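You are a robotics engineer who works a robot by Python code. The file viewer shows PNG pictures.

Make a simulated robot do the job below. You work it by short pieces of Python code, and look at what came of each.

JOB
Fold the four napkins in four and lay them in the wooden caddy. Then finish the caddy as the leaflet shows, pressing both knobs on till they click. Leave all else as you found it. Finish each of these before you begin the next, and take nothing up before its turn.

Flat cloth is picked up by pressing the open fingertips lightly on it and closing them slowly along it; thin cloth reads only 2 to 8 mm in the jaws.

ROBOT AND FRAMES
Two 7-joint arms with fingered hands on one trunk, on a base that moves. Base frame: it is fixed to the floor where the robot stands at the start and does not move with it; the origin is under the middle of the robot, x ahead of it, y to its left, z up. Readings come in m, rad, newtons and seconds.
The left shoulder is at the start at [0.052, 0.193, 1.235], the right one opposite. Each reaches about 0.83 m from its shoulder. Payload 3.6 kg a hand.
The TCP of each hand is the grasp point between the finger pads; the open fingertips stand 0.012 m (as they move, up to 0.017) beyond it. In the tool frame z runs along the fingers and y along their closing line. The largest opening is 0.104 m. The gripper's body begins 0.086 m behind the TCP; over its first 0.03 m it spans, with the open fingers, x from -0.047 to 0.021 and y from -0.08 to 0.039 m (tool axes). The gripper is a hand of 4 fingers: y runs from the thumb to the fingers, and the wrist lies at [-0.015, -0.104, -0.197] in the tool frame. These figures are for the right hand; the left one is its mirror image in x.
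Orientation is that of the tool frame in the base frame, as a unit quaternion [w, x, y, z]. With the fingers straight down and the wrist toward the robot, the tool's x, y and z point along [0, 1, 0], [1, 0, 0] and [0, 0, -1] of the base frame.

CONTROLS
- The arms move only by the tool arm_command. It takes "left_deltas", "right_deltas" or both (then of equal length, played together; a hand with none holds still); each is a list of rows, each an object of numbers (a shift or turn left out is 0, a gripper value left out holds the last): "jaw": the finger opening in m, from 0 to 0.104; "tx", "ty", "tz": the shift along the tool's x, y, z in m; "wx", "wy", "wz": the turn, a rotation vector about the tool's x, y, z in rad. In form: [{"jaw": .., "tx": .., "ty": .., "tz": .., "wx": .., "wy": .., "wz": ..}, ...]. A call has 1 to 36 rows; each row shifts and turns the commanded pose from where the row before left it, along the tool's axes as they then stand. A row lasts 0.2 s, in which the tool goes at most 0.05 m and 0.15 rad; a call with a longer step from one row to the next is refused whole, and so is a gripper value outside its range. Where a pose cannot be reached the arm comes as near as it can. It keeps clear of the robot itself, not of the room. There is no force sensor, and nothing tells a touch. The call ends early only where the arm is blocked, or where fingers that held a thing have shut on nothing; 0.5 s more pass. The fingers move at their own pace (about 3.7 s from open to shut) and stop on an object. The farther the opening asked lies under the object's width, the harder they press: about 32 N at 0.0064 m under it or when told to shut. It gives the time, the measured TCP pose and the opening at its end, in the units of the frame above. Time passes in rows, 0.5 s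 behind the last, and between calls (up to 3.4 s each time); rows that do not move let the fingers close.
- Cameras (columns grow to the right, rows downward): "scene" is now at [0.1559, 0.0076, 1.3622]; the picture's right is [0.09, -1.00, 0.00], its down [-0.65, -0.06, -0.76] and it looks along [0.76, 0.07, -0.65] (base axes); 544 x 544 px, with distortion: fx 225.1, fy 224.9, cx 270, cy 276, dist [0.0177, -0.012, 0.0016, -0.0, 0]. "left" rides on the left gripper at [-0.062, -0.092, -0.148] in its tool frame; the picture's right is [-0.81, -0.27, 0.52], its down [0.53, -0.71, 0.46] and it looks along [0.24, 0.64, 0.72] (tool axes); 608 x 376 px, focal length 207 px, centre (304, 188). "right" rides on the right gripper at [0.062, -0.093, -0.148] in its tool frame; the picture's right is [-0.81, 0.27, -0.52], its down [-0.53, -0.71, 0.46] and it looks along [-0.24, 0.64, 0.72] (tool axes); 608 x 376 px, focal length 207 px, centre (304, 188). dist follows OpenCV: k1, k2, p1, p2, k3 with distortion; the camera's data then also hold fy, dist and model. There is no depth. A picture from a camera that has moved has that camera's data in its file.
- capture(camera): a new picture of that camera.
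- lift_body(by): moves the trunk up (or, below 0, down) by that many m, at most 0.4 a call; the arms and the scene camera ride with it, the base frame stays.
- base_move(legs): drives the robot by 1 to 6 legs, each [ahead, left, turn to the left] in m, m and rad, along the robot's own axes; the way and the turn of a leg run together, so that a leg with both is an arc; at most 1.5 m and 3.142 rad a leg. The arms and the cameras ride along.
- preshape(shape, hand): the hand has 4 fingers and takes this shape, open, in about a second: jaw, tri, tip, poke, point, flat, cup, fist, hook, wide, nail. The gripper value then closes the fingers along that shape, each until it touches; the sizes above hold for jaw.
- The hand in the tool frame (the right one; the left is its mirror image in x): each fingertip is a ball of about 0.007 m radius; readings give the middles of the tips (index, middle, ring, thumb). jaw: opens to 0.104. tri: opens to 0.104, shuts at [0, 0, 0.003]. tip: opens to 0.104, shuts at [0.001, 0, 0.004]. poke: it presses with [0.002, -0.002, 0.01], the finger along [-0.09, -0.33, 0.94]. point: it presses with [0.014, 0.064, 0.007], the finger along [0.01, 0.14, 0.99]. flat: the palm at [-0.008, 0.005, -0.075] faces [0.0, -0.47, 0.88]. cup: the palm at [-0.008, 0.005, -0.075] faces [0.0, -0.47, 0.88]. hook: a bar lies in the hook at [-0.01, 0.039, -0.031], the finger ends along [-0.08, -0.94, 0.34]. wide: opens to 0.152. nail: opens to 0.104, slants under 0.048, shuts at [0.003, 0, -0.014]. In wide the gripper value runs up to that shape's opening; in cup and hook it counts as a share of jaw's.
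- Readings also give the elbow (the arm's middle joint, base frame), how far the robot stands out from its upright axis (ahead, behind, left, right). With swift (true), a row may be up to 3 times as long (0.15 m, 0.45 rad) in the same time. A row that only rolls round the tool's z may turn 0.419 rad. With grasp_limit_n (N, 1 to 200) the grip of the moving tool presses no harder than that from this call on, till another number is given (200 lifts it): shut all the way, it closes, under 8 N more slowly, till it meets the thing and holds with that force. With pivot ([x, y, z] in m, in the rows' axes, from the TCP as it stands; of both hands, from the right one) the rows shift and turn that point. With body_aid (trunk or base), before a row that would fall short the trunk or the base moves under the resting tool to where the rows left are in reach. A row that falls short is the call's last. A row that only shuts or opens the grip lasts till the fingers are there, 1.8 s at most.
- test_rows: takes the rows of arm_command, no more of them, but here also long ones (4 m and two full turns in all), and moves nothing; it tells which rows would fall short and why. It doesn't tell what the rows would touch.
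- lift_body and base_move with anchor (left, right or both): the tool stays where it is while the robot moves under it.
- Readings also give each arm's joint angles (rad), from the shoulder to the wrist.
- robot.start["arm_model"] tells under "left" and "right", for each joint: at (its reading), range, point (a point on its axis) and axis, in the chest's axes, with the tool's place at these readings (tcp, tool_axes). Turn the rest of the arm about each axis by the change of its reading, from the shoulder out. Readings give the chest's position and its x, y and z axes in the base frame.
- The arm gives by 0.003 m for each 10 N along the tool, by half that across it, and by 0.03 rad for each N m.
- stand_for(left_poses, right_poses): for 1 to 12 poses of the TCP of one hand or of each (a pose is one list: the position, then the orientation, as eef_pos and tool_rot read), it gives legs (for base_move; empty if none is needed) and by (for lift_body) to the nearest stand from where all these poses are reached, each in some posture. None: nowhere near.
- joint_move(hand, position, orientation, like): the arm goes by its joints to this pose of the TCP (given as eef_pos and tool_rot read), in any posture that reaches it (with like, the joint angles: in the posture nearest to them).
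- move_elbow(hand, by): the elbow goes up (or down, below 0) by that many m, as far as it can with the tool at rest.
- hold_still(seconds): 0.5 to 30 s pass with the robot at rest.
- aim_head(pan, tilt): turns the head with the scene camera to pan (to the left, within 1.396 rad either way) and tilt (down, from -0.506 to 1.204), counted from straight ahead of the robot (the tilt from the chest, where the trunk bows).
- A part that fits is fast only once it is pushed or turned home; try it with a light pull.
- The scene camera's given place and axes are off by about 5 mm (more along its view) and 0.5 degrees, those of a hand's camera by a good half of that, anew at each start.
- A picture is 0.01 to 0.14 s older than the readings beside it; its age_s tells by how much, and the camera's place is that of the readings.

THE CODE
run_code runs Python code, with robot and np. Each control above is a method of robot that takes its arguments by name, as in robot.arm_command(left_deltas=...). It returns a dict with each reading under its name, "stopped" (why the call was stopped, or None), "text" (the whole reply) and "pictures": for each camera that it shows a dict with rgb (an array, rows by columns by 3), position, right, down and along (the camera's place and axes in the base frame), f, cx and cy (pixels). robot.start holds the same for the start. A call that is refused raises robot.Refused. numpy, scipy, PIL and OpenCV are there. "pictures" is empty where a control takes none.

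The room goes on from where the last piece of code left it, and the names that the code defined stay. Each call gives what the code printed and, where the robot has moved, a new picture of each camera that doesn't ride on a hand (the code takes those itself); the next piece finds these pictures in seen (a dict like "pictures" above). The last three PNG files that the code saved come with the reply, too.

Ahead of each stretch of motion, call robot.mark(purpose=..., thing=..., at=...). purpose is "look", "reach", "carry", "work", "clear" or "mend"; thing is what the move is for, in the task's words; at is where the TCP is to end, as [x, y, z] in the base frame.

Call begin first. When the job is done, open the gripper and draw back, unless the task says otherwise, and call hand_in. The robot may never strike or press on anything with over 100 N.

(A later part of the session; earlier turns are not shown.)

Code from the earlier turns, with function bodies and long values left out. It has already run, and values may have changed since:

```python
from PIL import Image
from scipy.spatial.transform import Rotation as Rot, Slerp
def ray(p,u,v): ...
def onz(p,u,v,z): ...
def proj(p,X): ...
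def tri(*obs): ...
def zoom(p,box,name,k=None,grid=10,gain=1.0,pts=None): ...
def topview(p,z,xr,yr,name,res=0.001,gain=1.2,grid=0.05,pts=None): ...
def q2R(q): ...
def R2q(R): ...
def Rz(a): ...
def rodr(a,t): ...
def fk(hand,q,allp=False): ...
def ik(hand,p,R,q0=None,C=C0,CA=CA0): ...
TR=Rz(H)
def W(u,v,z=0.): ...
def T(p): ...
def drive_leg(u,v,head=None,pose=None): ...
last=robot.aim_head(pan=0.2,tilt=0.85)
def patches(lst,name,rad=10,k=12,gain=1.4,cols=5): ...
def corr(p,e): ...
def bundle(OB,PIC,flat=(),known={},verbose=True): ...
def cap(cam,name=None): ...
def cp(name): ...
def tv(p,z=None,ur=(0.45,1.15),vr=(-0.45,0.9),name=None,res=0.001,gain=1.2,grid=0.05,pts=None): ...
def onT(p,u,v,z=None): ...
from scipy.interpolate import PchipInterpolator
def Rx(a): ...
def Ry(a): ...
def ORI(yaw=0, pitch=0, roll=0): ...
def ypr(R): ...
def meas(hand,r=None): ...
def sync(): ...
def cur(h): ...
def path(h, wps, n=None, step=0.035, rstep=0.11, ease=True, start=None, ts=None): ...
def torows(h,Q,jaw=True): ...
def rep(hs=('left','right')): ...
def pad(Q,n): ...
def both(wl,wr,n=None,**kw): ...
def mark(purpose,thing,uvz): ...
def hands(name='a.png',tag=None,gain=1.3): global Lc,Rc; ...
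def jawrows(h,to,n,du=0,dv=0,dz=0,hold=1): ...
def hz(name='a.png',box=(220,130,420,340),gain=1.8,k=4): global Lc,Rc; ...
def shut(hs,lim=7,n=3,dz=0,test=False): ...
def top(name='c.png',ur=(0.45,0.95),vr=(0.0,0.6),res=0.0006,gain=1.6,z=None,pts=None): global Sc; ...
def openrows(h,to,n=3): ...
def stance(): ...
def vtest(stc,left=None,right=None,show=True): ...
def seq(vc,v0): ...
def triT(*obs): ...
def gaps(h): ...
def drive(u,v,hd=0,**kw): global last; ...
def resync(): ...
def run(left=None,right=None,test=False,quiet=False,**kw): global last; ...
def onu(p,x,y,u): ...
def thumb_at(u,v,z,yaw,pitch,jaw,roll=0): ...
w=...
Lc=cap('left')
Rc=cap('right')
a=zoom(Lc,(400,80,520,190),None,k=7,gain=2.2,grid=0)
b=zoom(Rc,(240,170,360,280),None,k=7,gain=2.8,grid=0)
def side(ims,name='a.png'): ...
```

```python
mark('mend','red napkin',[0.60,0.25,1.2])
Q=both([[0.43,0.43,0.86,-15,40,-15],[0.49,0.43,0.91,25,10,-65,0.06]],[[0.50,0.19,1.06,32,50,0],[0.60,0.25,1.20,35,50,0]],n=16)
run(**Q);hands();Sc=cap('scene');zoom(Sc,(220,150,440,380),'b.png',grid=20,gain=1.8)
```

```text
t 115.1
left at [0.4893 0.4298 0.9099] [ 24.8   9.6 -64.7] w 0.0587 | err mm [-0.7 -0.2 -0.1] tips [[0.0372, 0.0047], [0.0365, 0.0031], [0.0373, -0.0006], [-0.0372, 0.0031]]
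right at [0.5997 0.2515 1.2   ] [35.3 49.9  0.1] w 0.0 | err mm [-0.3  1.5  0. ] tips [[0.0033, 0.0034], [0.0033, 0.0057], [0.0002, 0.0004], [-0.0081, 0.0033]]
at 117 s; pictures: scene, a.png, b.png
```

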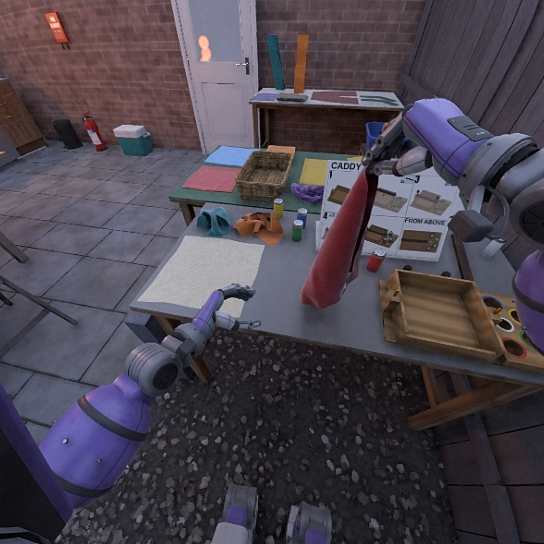

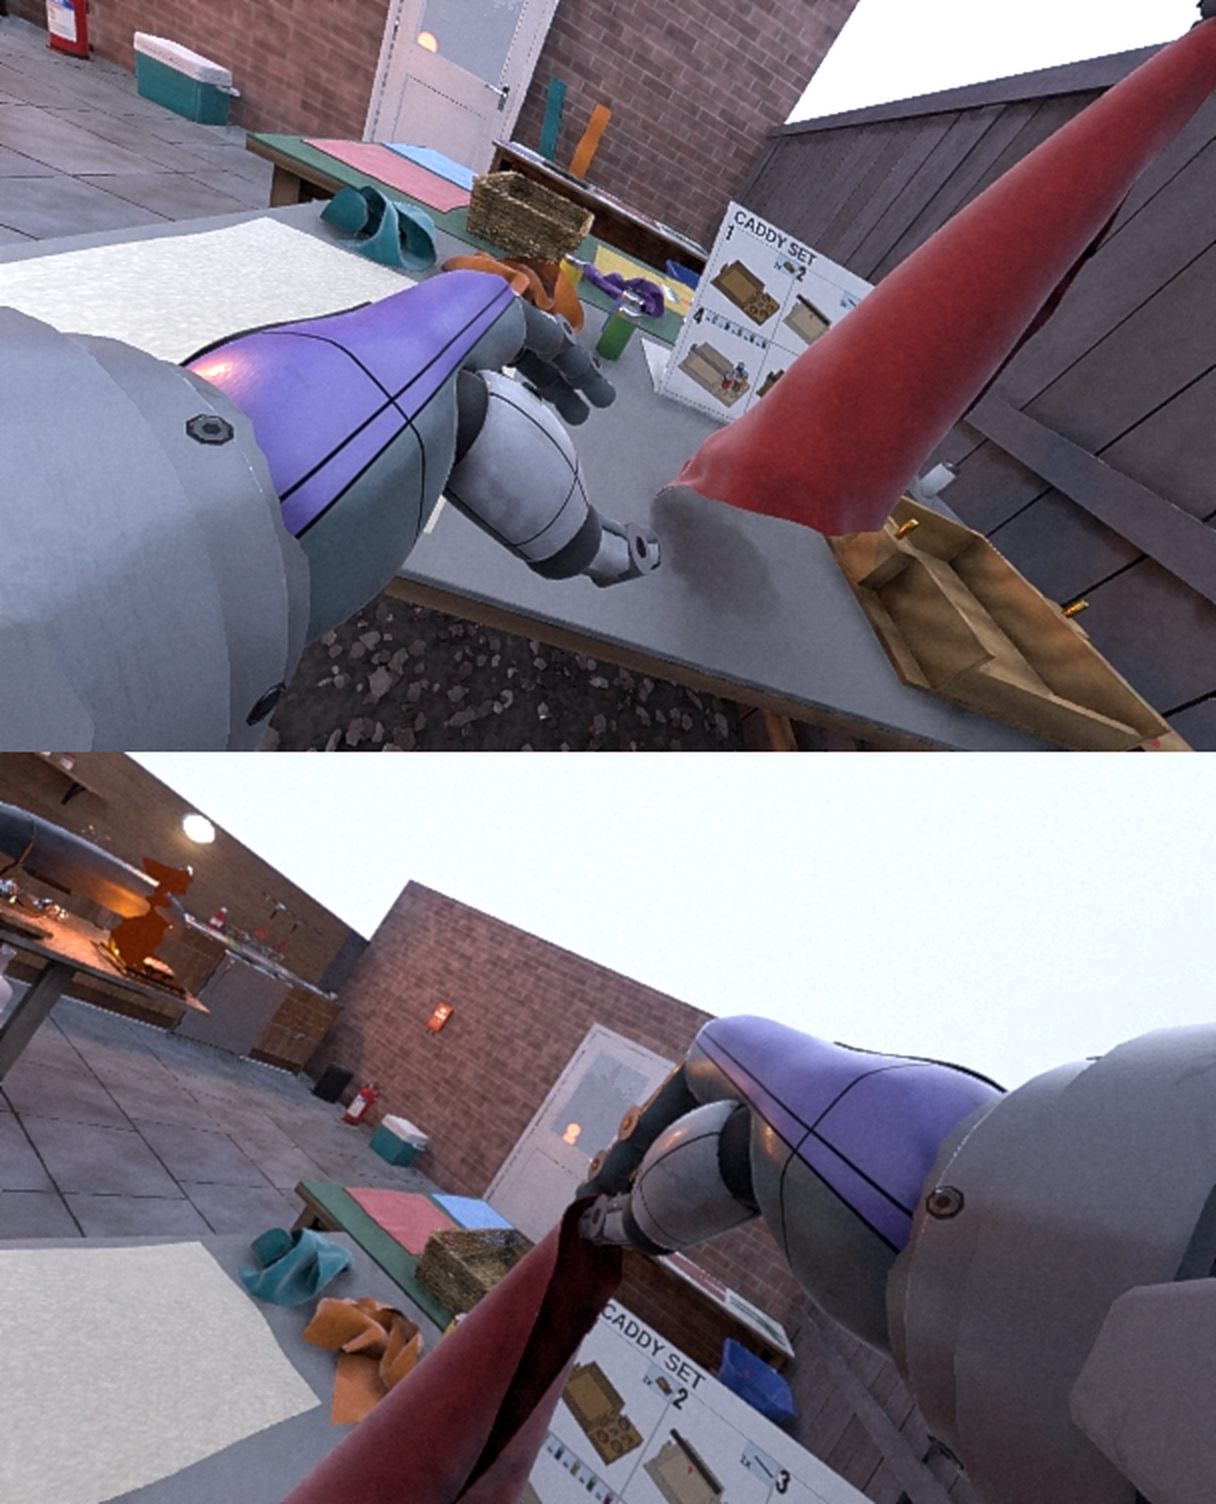

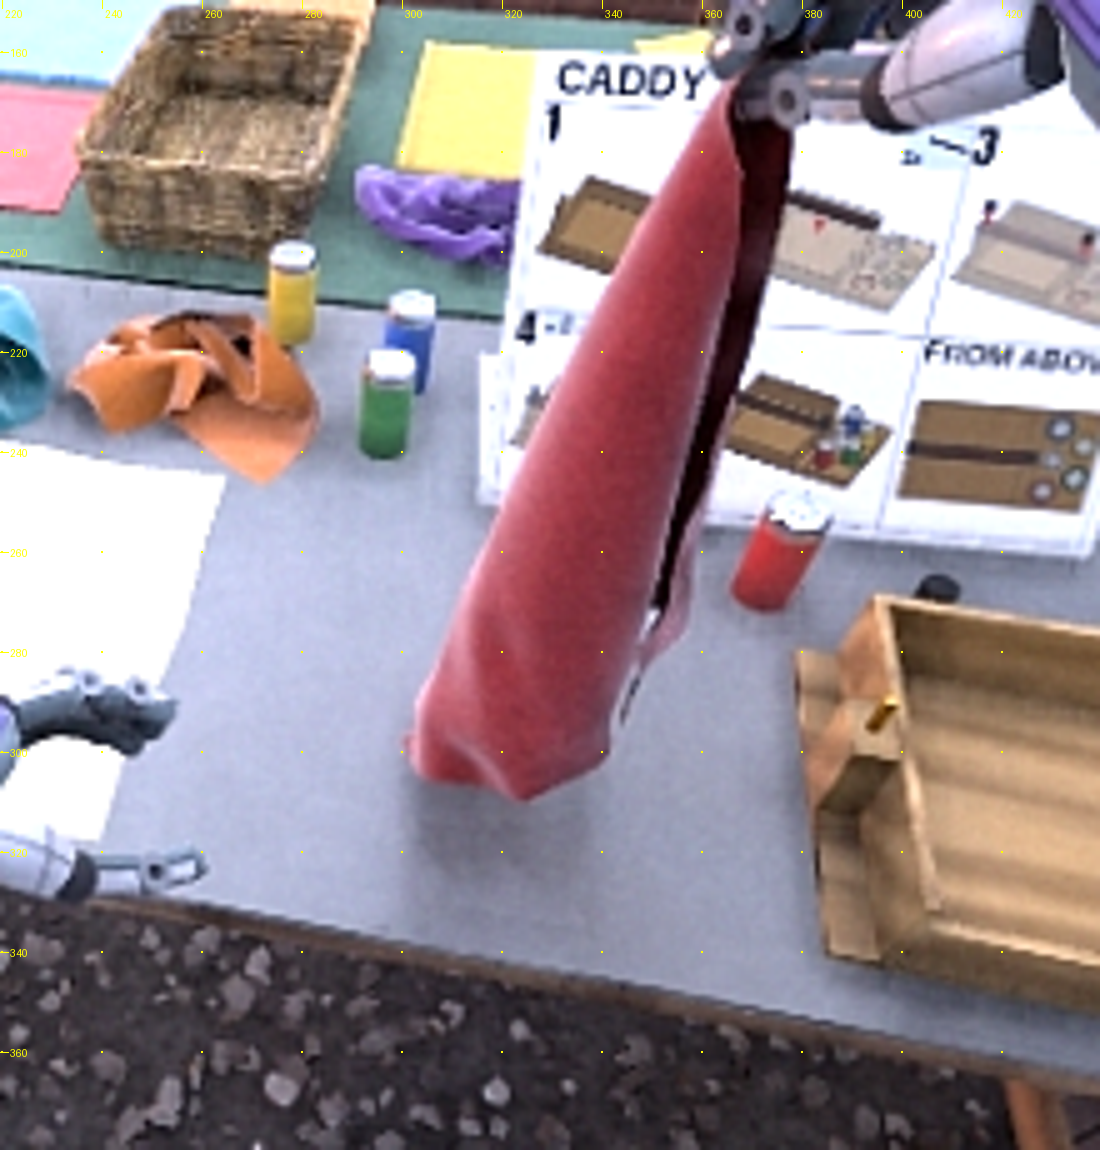

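```python
Q=both([[0.44,0.40,0.89,5,60,-15,0.06],[0.43,0.37,0.88,5,70,0,0.06]],[[0.62,0.30,1.225,0,48,0],[0.62,0.32,1.215,-35,45,0]],n=16)
if run(**Q,test=True):
    run(**Q);hands();Sc=cap('scene');zoom(Sc,(200,150,420,380),'b.png',grid=20,gain=1.8)
```

```text
every row is in reach
t 123.9
left at [0.4286 0.3696 0.8808] [ 5.  69.9 -0.2] w 0.0587 | err mm [-1.4 -0.4  0.8] tips [[0.0372, 0.0047], [0.0365, 0.0031], [0.0373, -0.0006], [-0.0374, 0.0032]]
right at [0.619  0.322  1.2148] [-34.6  44.8  -0. ] w 0.0 | err mm [-1.   2.  -0.2] tips [[0.0043, 0.003], [0.0022, 0.0054], [0.0002, 0.0004], [-0.0081, 0.0033]]
at 125 s; pictures: scene, a.png, b.png
```

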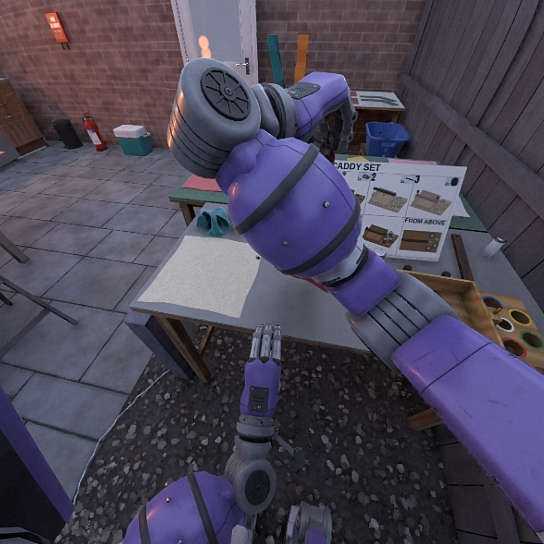

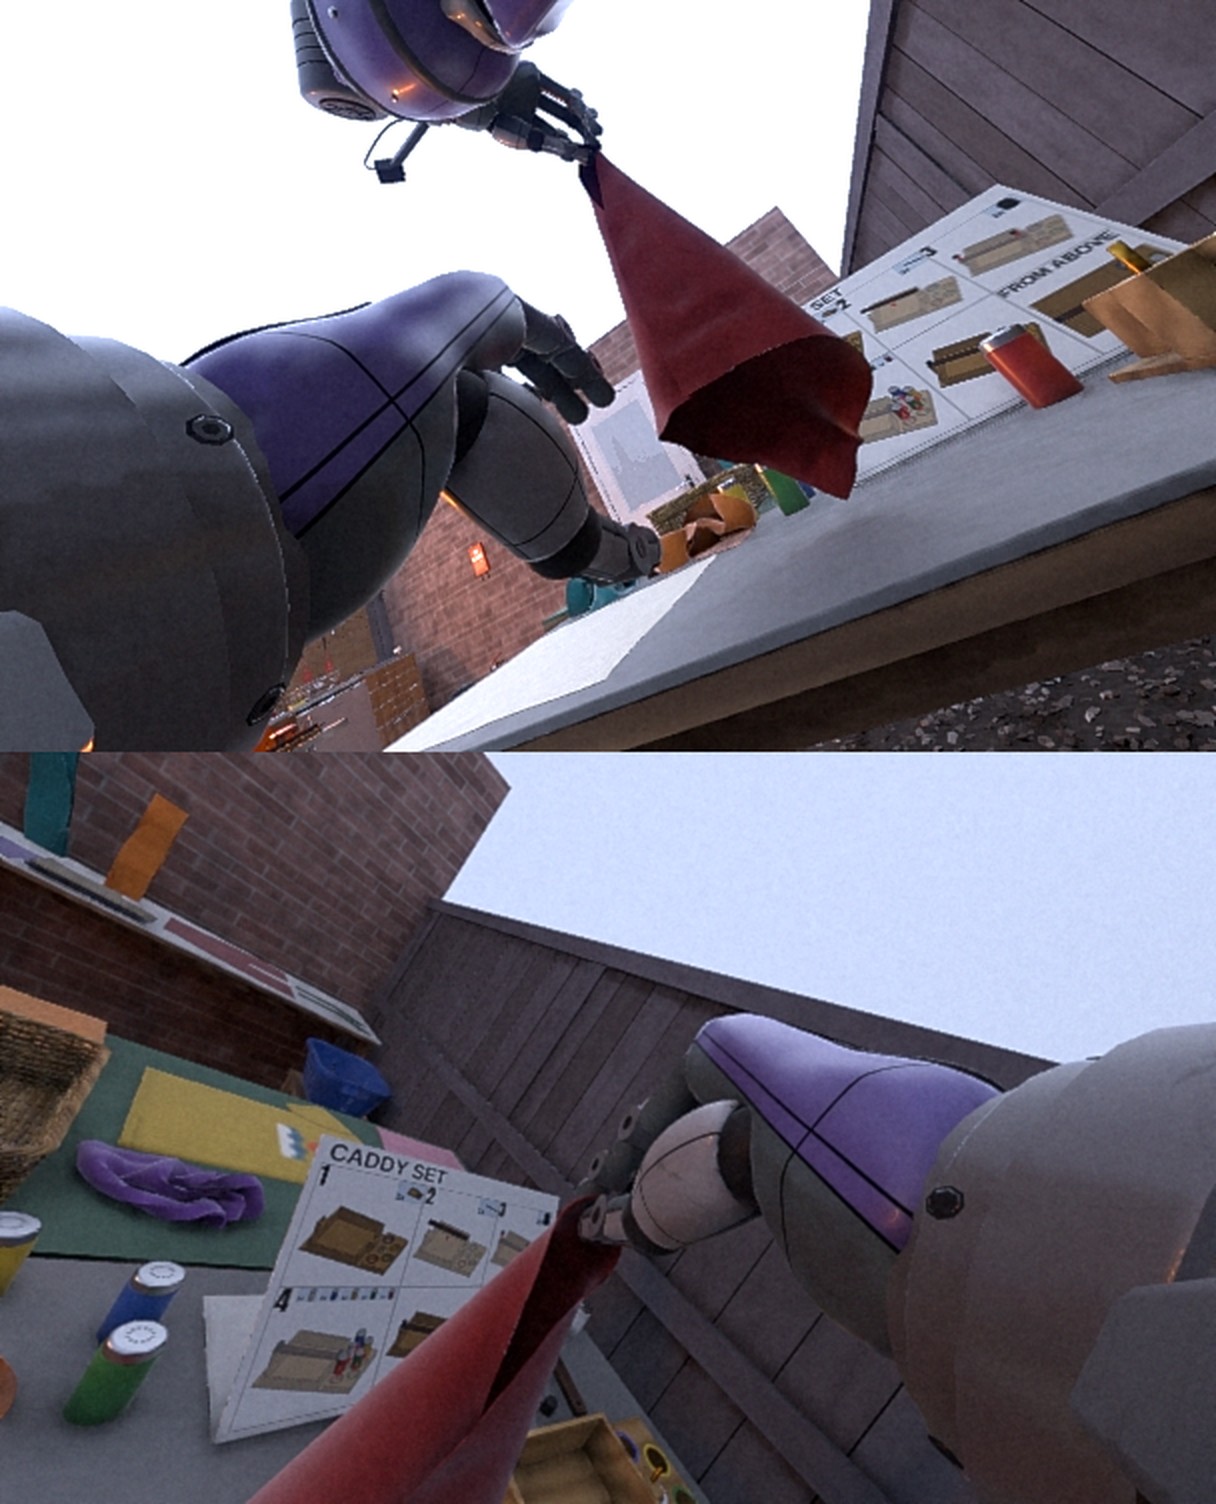

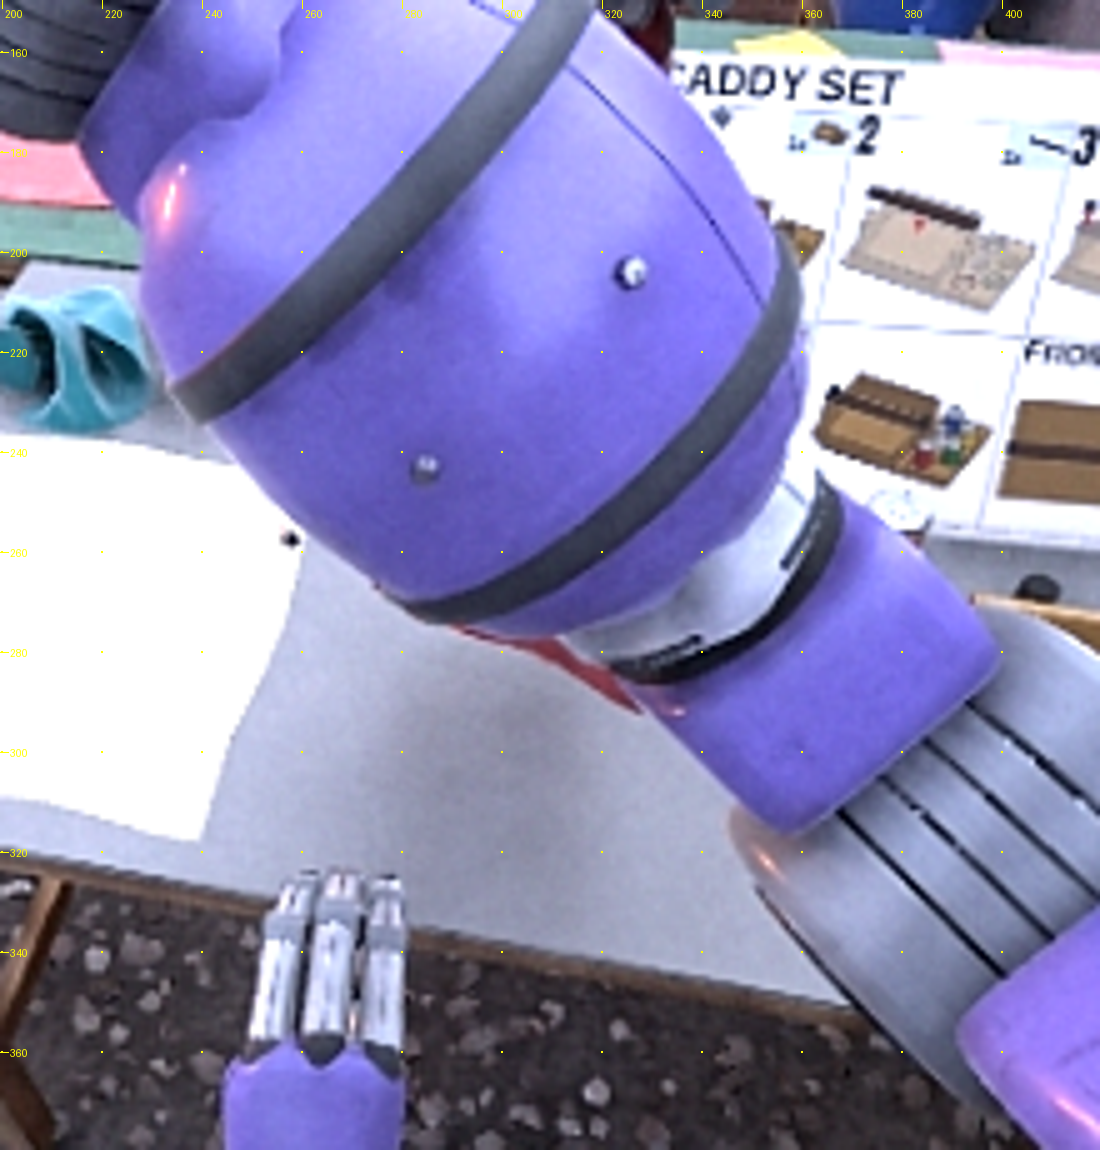

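```python
hands('c.png')
zoom(Lc,(280,60,450,260),'a.png',gain=3.5)
zoom(Rc,(110,210,330,376),'b.png',gain=3.2)
```

```text
at 125 s; pictures: c.png, a.png, b.png
```

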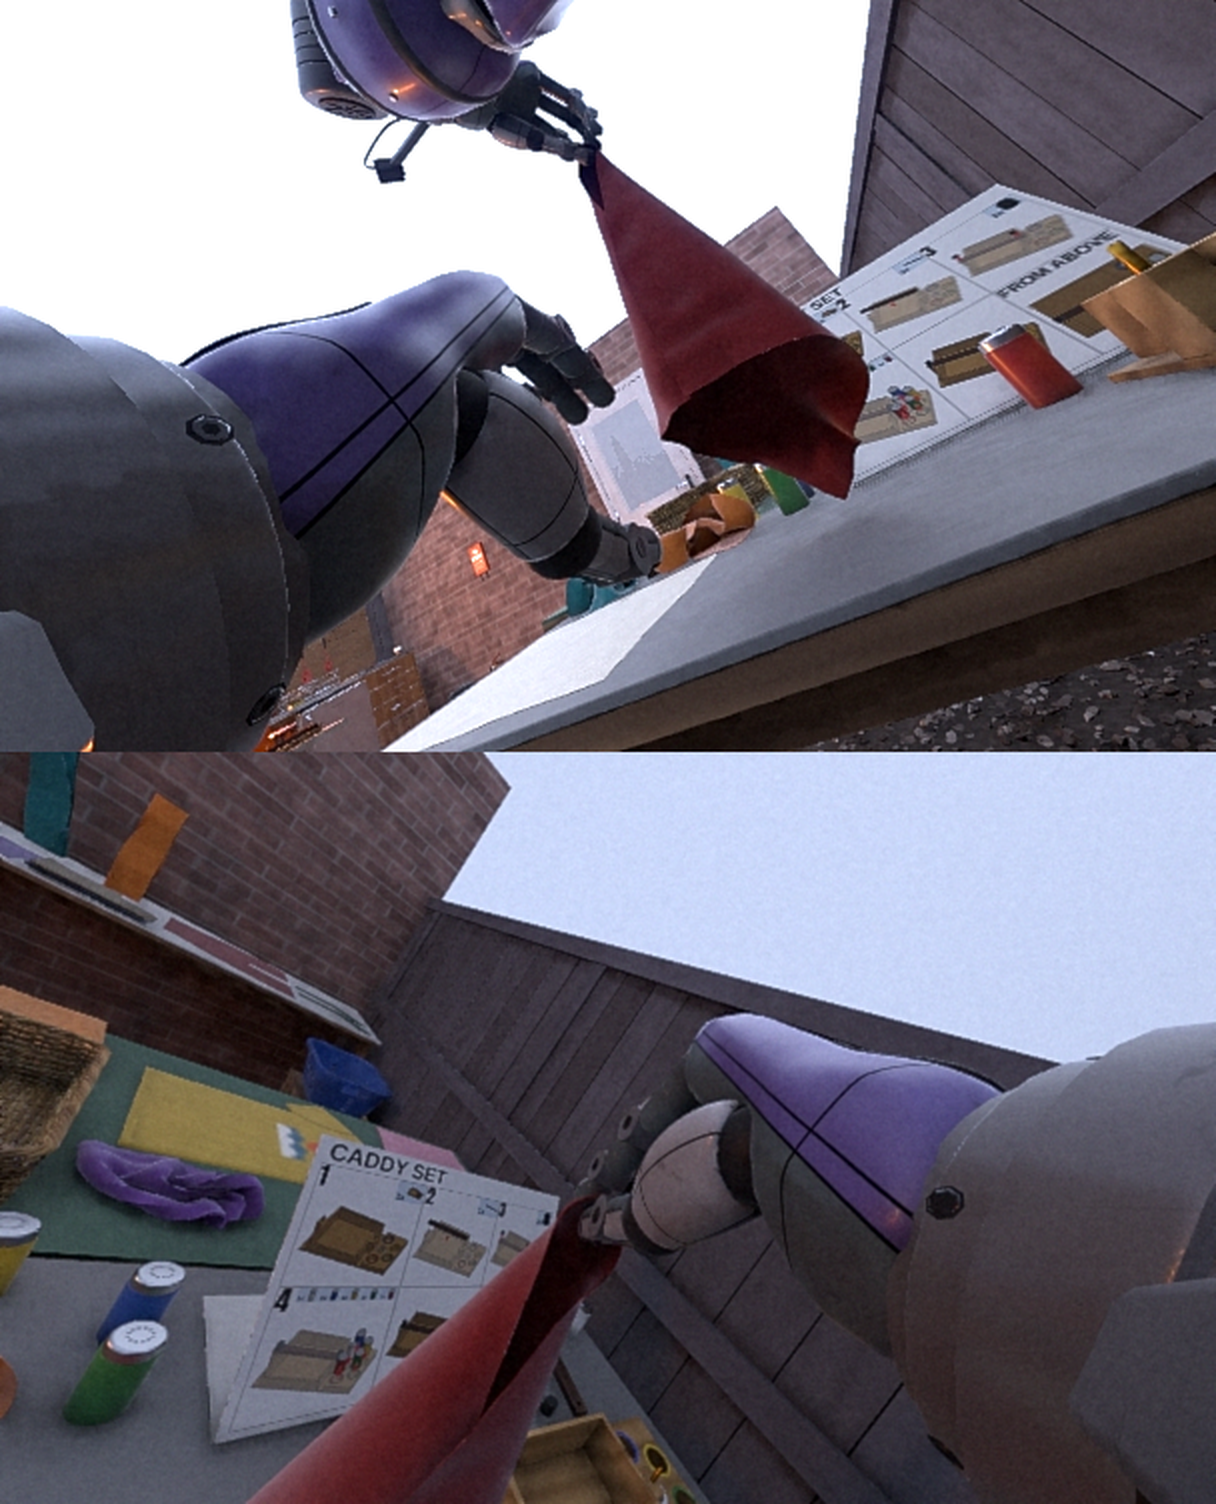

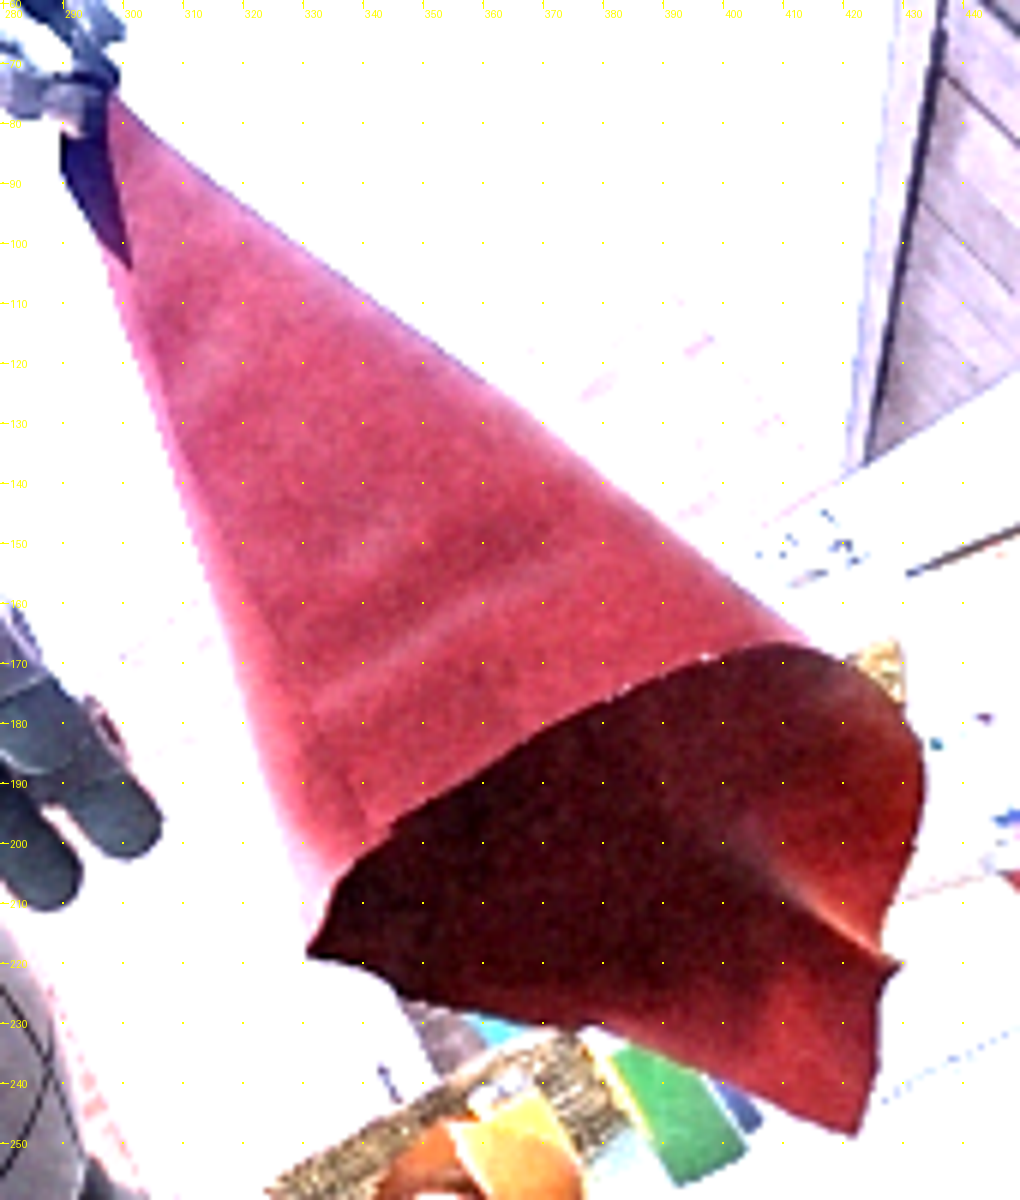

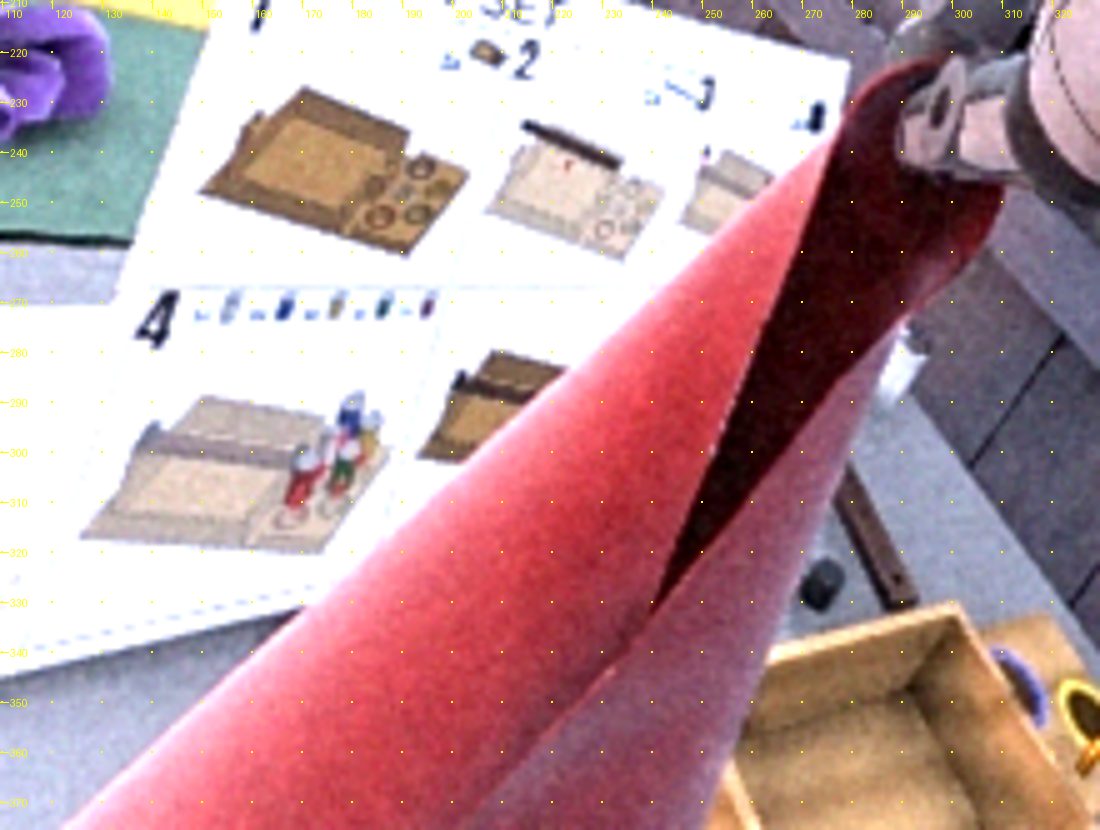

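```python
def rayplane(p,uv,q,a,b):
    o,d=ray(p,*uv);o2,d1=ray(q,*a);_,d2=ray(q,*b);n=np.cross(d1,d2)
    return T(o+d*np.dot(o2-o,n)/np.dot(d,n)).round(4)
X=rayplane(Lc,(340.5,198.5),Rc,(240.5,331),(207,374));print(X,np.linalg.norm(X-cur('right')[:3]))
print(rayplane(Lc,(320,152),Rc,(240.5,331),(207,374)),rayplane(Lc,(301.5,104),Rc,(240.5,331),(270,285)))
print('C3',triT((Lc,422,249),(Sc,327.5,292)))
print(T(Lc['position']),T(Rc['position']))
```

```text
[0.5969 0.3648 0.9256] 0.2937567190720921
[0.5974 0.3541 1.0173] [0.6011 0.3371 1.128 ]
C3 (array([0.6445, 0.2762, 0.8066]), [0.0292, 0.0292])
[0.26604107 0.29296828 0.84777334] [0.51261134 0.47104764 1.25461575]
at 125 s; pictures: none, as the robot has not moved
```

```python
import warnings;warnings.filterwarnings('ignore')
def path(h,wps,n=None,step=0.035,rstep=0.11,ease=True,start=None,ts=None):
    P=[cur(h) if start is None else np.array(start,float)]
    for w in wps:
        w=list(w)+[None]*(7-len(w)); P.append(np.array([P[-1][i] if x is None else x for i,x in enumerate(w)],float))
    P=np.array(P);Rs=Rot.from_matrix([ORI(*q[3:6]) for q in P])
    ang=np.array([(Rs[i].inv()*Rs[i+1]).magnitude() for i in range(len(P)-1)])
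    d=np.maximum(np.maximum(np.linalg.norm(np.diff(P[:,:3],axis=0),axis=1)/step,ang/rstep),0.05)
    s=np.r_[0,np.cumsum(d)] if ts is None else np.r_[0,ts]
    if n is None: n=int(np.ceil(d.sum()*(1.25 if ease else 1)))+(1 if ease else 0)
    t=np.arange(1,n+1)/n
    if ease:
        a=0.2; t=np.where(t<a,t*t/(2*a),np.where(t>1-a,(1-a)-(1-t)**2/(2*a),t-a/2))/(1-a)
    Rm=Rs.mean();P2=P.copy();P2[:,3:6]=(Rm.inv()*Rs).as_rotvec()
    Q=PchipInterpolator(s/s[-1],P2)(np.clip(t,0,1))
    for q in Q: q[3:6]=ypr((Rm*Rot.from_rotvec(q[3:6])).as_matrix())
    return Q
for px in ((331,218),(336,207),(346,225.5),(378,231)):
    print(px,[onu(Lc,*px,u) for u in (0.61,0.64,0.67)])
Lprev=Lc
mark('reach','red napkin',[0.625,0.385,0.935])
Q=path('left',[[0.47,0.385,0.89,60,35,-50],[0.535,0.39,0.895,90,0,-108,0.06]])
if run(left=Q,test=True):
    run(left=Q);hands();zoom(Lc,(260,60,520,320),'b.png',gain=2.5)
```

```text
(331, 218) [array([0.61  , 0.3994, 0.9086]), array([0.64  , 0.4087, 0.9139]), array([0.67  , 0.418 , 0.9193])]
(336, 207) [array([0.61  , 0.382 , 0.9203]), array([0.64  , 0.3897, 0.9267]), array([0.67  , 0.3975, 0.933 ])]
(346, 225.5) [array([0.61  , 0.3828, 0.885 ]), array([0.64  , 0.3906, 0.8883]), array([0.67  , 0.3984, 0.8915])]
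(378, 231) [array([0.61  , 0.3427, 0.8537]), array([0.64  , 0.347 , 0.8542]), array([0.67  , 0.3514, 0.8547])]
left hand would fall short: row 18, 19, 20, 21 (row 18: joint 7 at its end (1 is at the shoulder); short by 0.004 m and 0.07 rad; another posture of the arm reaches the last pose; with body_aid the robot looks for a place from which the rows are in reach)
at 125 s; pictures: scene
```

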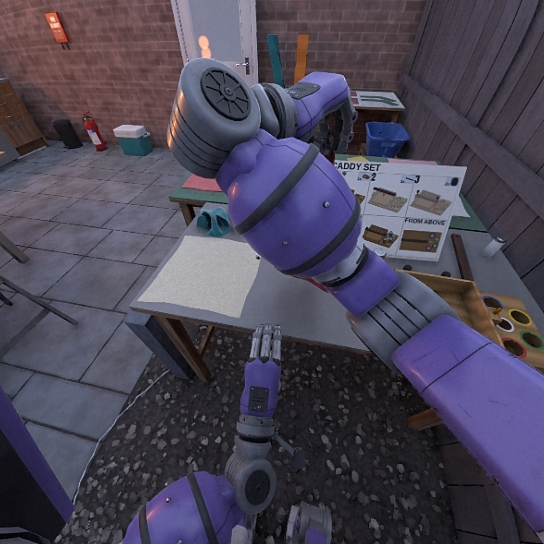

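```python
print(last['left_joint angles'],last['right_joint angles'],last['left_elbow'])
def AX(zaz,zel,spin):
    # tool z at azimuth/elevation (deg); spin 0: tool y upward, +90: tool y to the left, -90: to the right
    a,e,s_=np.radians([zaz,zel,spin]);z=np.array([np.cos(e)*np.cos(a),np.cos(e)*np.sin(a),np.sin(e)])
    l=np.array([-np.sin(a),np.cos(a),0]);up=np.cross(z,l);y=np.cos(s_)*up+np.sin(s_)*l
    return list(ypr(TR@np.array([np.cross(y,z),y,z]).T))
for az,el,sp in ((0,18,75),(0,18,60),(-10,18,75),(-10,18,60),(-15,20,50),(0,10,70)):
    o=AX(az,el,sp);print(az,el,sp,end=' ')
    run(left=path('left',[[0.535,0.39,0.895,*o,0.06],[0.625,0.39,0.905],[0.625,0.39,0.94]]),test=True)
```

```text
[-0.042, 0.269, -0.721, 1.824, -2.19, -1.002, 2.073] [1.428, -0.253, -0.895, 1.634, -0.86, -2.023, 0.822] [-0.095, 0.552, 0.945]
0 18 75 left hand would fall short: row 10, 11, 12, 13, 14, 15, 16, 17, 18, 19, 20, 21, 22 (row 10: joint 6, 7 at its end (1 is at the shoulder); short by 0.007 m and 0.087 rad; another posture of the arm reaches the last pose; with body_aid the robot looks for a place from which the rows are in reach)
0 18 60 left hand would fall short: row 10, 11, 12, 13, 14, 15, 16, 17, 18, 19, 20 (row 10: joint 6, 7 at its end (1 is at the shoulder); short by 0.008 m and 0.052 rad; another posture of the arm reaches the last pose; with body_aid the robot looks for a place from which the rows are in reach)
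-10 18 75 left hand would fall short: row 10, 11, 12, 13, 14, 15, 16, 17, 18, 19, 20, 21, 22, 23 (row 10: joint 7 at its end (1 is at the shoulder); short by 0.007 m and 0.087 rad; another posture of the arm reaches the last pose; with body_aid the robot looks for a place from which the rows are in reach)
-10 18 60 left hand would fall short: row 10, 11, 12, 13, 14, 15, 16, 17, 18, 19, 20 (row 10: joint 6, 7 at its end (1 is at the shoulder); short by 0.012 m and 0.105 rad; another posture of the arm reaches the last pose; with body_aid the robot looks for a place from which the rows are in reach)
-15 20 50 left hand would fall short: row 9, 10, 11, 12, 13, 14, 15, 16, 17, 18, 19 (row 9: joint 6, 7 at its end (1 is at the shoulder); short by 0.005 m and 0.035 rad; another posture of the arm reaches the last pose; with body_aid the robot looks for a place from which the rows are in reach)
0 10 70 left hand would fall short: row 11, 12, 13, 14, 15, 16, 17, 18, 19, 20, 21 (row 11: joint 7 at its end (1 is at the shoulder); short by 0.01 m and 0.07 rad; another posture of the arm reaches the last pose; with body_aid the robot looks for a place from which the rows are in reach)
at 125 s; pictures: scene
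```

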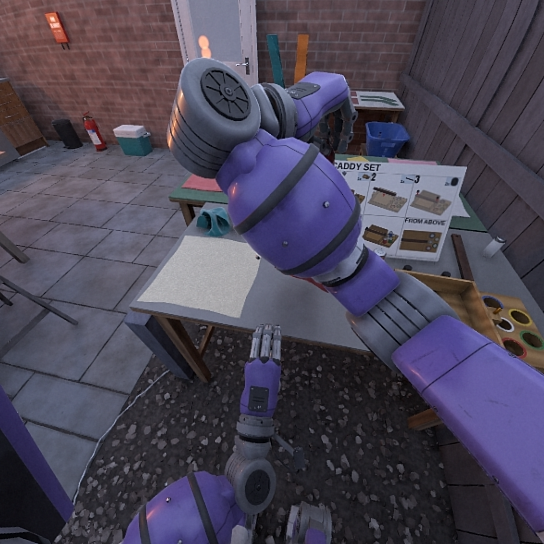

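```python
def chest():
    return np.array(last['chest position']),np.array(last['chest axes']).T
def ikT(h,q,q0=None):
    C,CA=chest();return ik(h,W(*q[:3]),ORI(*q[3:6]),last[h+'_joint angles'] if q0 is None else q0,C,CA)
tgt=[0.535,0.39,0.895,*AX(-5,18,75)]
for q0 in ([0.3,0.4,-0.5,1.6,1.0,1.0,-1.0],[0.3,0.4,-0.5,1.6,0,1.0,0],[0.3,0.8,-0.9,1.6,2.3,-1.0,-2.0],[0.3,0.2,-0.2,1.6,-2.5,-1.0,2.8]):
    q,e=ikT('left',tgt,q0);print(q.round(2),round(e,4))
for via in ([0.45,0.40,0.89,-40,45,0],[0.45,0.40,0.89,20,30,0],[0.45,0.40,0.90,30,50,30],[0.45,0.40,0.89,-20,20,-30],[0.46,0.42,0.92,20,0,-50]):
    print(via,end=' ');run(left=path('left',[via,tgt,[0.625,0.39,0.905],[0.625,0.39,0.94]]),test=True)
```

```text
[ 0.42 -0.   -0.71  1.18  1.12  1.48  0.43] 0.0
[ 0.29 -0.23 -0.31  1.18  0.69  1.26  0.6 ] 0.0
[ 0.87 -0.37  0.82  0.04  2.85 -1.88 -2.12] 0.0471
[ 0.53  0.23 -1.07  1.56 -1.57 -1.64  2.99] 0.0659
[0.45, 0.4, 0.89, -40, 45, 0] left hand would fall short: row 22, 23, 24, 25, 26, 27, 28, 29, 30, 31, 32, 33, 34, 35, 36 (row 22: joint 7 at its end (1 is at the shoulder); short by 0.005 m and 0.157 rad; another posture of the arm reaches the last pose; with body_aid the robot looks for a place from which the rows are in reach)
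[0.45, 0.4, 0.89, 20, 30, 0] left hand would fall short: row 23, 24, 25, 26, 27, 28, 29, 30, 31, 32, 33, 34 (row 23: joint 7 at its end (1 is at the shoulder); short by 0.008 m and 0.157 rad; another posture of the arm reaches the last pose; with body_aid the robot looks for a place from which the rows are in reach)
[0.45, 0.4, 0.9, 30, 50, 30] left hand would fall short: row 25, 26, 27, 28, 29, 30, 31, 32, 33, 34, 35, 36 (row 25: joint 7 at its end (1 is at the shoulder); short by 0.005 m and 0.087 rad; another posture of the arm reaches the last pose; with body_aid the robot looks for a place from which the rows are in reach)
[0.45, 0.4, 0.89, -20, 20, -30] left hand would fall short: row 23 (row 23: the arm would meet the robot's body; short by 0.002 m and 0.07 rad; another posture of the arm reaches the last pose; with body_aid the robot looks for a place from which the rows are in reach)
[0.46, 0.42, 0.92, 20, 0, -50] left hand would fall short: row 24, 25, 26, 27, 28, 29, 30, 31, 32, 33, 34, 35, 36 (row 24: joint 7 at its end (1 is at the shoulder); short by 0.006 m and 0.122 rad; another posture of the arm reaches the last pose; with body_aid the robot looks for a place from which the rows are in reach)
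at 125 s; pictures: scene
```

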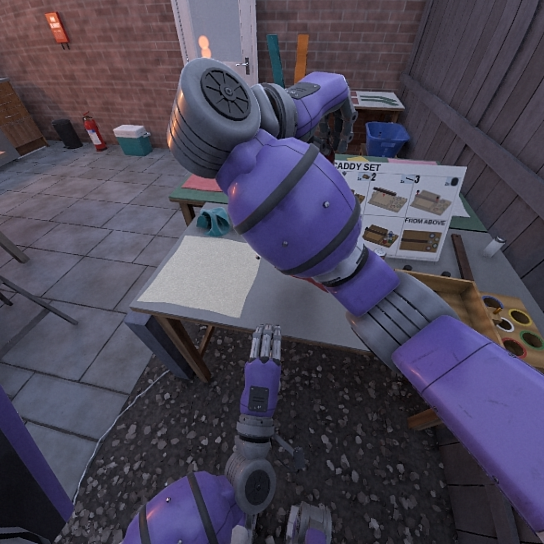

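```python
o=AX(-14,18,75)
Q=path('left',[[0.46,0.41,0.89,-20,20,-30],[0.55,0.41,0.895,*o]])
Q2=np.vstack([Q,path('left',[[0.62,0.39,0.905],[0.62,0.39,0.94]],start=Q[-1])])
if run(left=Q2,test=True):
    run(left=Q);print(last['left_joint angles']);hands();zoom(Lc,(260,60,520,320),'b.png',gain=2.5)
```

```text
every row is in reach
Traceback (most recent call last):
  File "code55", line 6, in <module>
    run(left=Q);print(last['left_joint angles']);hands();zoom(Lc,(260,60,520,320),'b.png',gain=2.5)
    ~~~^^^^^^^^
  File "code38", line 20, in run
    last=robot.arm_command(**args,**kw);CMD.update(new)
Refused: row 29 steps farther than a row can; nothing moved
at 125 s; pictures: scene
```

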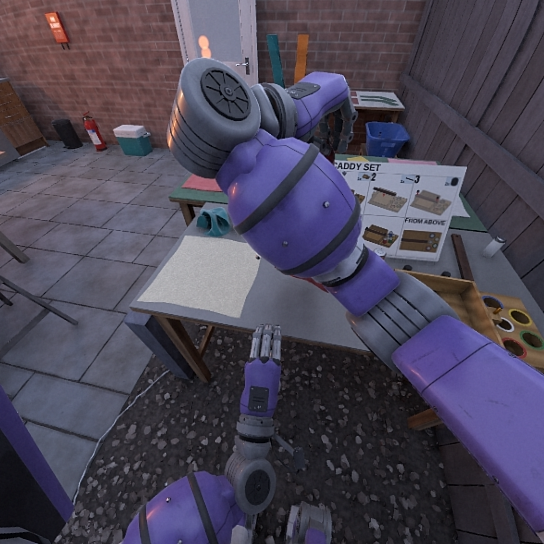

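```python
def plan(wp,n=None,step=0.04,rstep=0.125,ease=True,start=None,jstep=None):
    # wp: {hand: waypoints}; equal counts run in step with each other
    PS={};RS={}
    for h,wps in wp.items():
        P=[cur(h) if start is None else np.array(start[h],float)]
        for w in wps:
            w=list(w)+[None]*(7-len(w)); P.append(np.array([P[-1][i] if x is None else x for i,x in enumerate(w)],float))
        PS[h]=np.array(P);RS[h]=Rot.from_matrix([ORI(*q[3:6]) for q in P])
    def seg(P,Rs): 
        d=np.maximum(np.linalg.norm(np.diff(P[:,:3],axis=0),axis=1)/step,(Rs[:-1].inv()*Rs[1:]).magnitude()/rstep)
        return d if jstep is None else np.maximum(d,abs(np.diff(P[:,6]))/jstep)
    D={h:np.maximum(seg(PS[h],RS[h]),0.05) for h in wp}
    if len({len(d) for d in D.values()})==1:
        m=np.max(list(D.values()),axis=0);D={h:m for h in D}
    tt=np.linspace(0,1,400);F={};M=[]
    for h in wp:
        s=np.r_[0,np.cumsum(D[h])];Rm=RS[h].mean();P2=PS[h].copy();P2[:,3:6]=(Rm.inv()*RS[h]).as_rotvec()
        f=PchipInterpolator(s/s[-1],P2);F[h]=(f,Rm);Z=f(tt);M.append(seg(Z,Rm*Rot.from_rotvec(Z[:,3:6])))
    S=np.r_[0,np.cumsum(np.max(M,axis=0)+1e-9)]
    nm=max(1,int(np.ceil(S[-1]/(0.85 if ease else 1))))
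    n=nm if n is None else max(n,nm)
    t=np.arange(1,n+1)/n
    if ease:
        a=0.15; t=np.where(t<a,t*t/(2*a),np.where(t>1-a,(1-a)-(1-t)**2/(2*a),t-a/2))/(1-a)
    t=np.interp(np.clip(t,0,1)*S[-1],S,tt);t[-1]=1;out={}
    for h,(f,Rm) in F.items():
        Q=f(t)
        for q in Q: q[3:6]=ypr((Rm*Rot.from_rotvec(q[3:6])).as_matrix())
        out[h]=Q
    return out
def path(h,wps,start=None,**kw): return plan({h:wps},start=None if start is None else {h:start},**kw)[h]
def both(wl,wr,**kw): return plan(dict(left=wl,right=wr),**kw)
Q=path('left',[[0.46,0.41,0.89,-20,20,-30],[0.55,0.41,0.895,*o]]);print(len(Q))
Q2=np.vstack([Q,path('left',[[0.62,0.39,0.905],[0.62,0.39,0.94]],start=Q[-1])])
if run(left=Q2,test=True):
    run(left=Q);print(last['left_joint angles']);hands();zoom(Lc,(260,60,520,320),'b.png',gain=2.5)
```

```text
29
left hand would fall short: row 25 (row 25: the arm would meet the robot's body; short by 0.004 m and 0.122 rad; another posture of the arm reaches the last pose; with body_aid the robot looks for a place from which the rows are in reach)
at 125 s; pictures: scene
```

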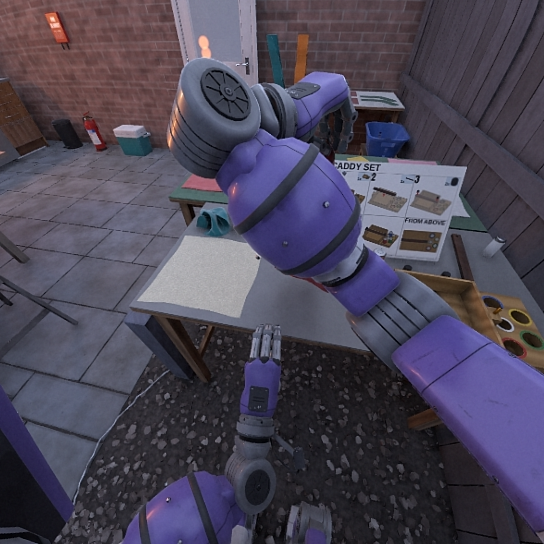

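```python
def ok(**Qs):
    Qs={h:np.array(Q) for h,Q in Qs.items()};n=max(len(Q) for Q in Qs.values());Qs={h:pad(Q,n) for h,Q in Qs.items()}
    idx=np.unique(np.linspace(0,n-1,min(n,36)).round().astype(int))
    t=robot.test_rows(**{h+'_deltas':torows(h,Q[idx])[0] for h,Q in Qs.items()})['text']
    return 'short' not in t
res=[]
for via in ([0.47,0.44,0.90,-20,20,-30],[0.49,0.45,0.91,-25,25,-35],[0.48,0.45,0.92,-30,30,-40],[0.49,0.44,0.92,-10,10,-50],[0.48,0.43,0.91,-35,20,-45],[0.50,0.46,0.92,-20,25,-60],[0.49,0.45,0.92,-30,40,-70]):
    Q=path('left',[via,[0.555,0.415,0.897,*o]])
    Q2=np.vstack([Q,path('left',[[0.62,0.39,0.905],[0.62,0.39,0.94]],start=Q[-1])])
    print(via,len(Q),ok(left=Q),ok(left=Q2))
```

```text
[0.47, 0.44, 0.9, -20, 20, -30] 29 True True
[0.49, 0.45, 0.91, -25, 25, -35] 30 False False
[0.48, 0.45, 0.92, -30, 30, -40] 30 True True
[0.49, 0.44, 0.92, -10, 10, -50] 30 True True
[0.48, 0.43, 0.91, -35, 20, -45] 34 True True
[0.5, 0.46, 0.92, -20, 25, -60] 31 True True
[0.49, 0.45, 0.92, -30, 40, -70] 35 False False
at 125 s; pictures: scene
```

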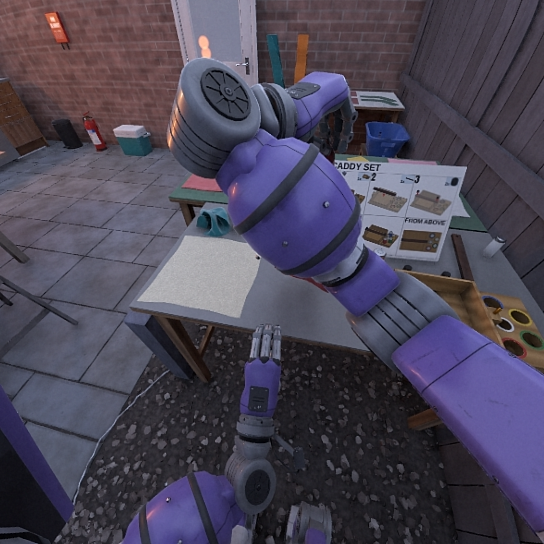

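```python
Q=path('left',[[0.47,0.44,0.90,-20,20,-30],[0.555,0.415,0.897,*o]])
run(left=Q);print(last['left_joint angles']);hands();zoom(Lc,(260,60,520,320),'b.png',gain=2.5)
```

```text
t 130.7
left at [0.5526 0.4154 0.897 ] [  78.7   15.5 -107. ] w 0.0587 | err mm [-2.4  0.4  0. ] tips [[0.0372, 0.0047], [0.0365, 0.0031], [0.0373, -0.0006], [-0.0374, 0.0032]]
[0.271, -0.049, -0.349, 1.318, 0.745, 1.049, 0.665]
at 131 s; pictures: scene, a.png, b.png
```

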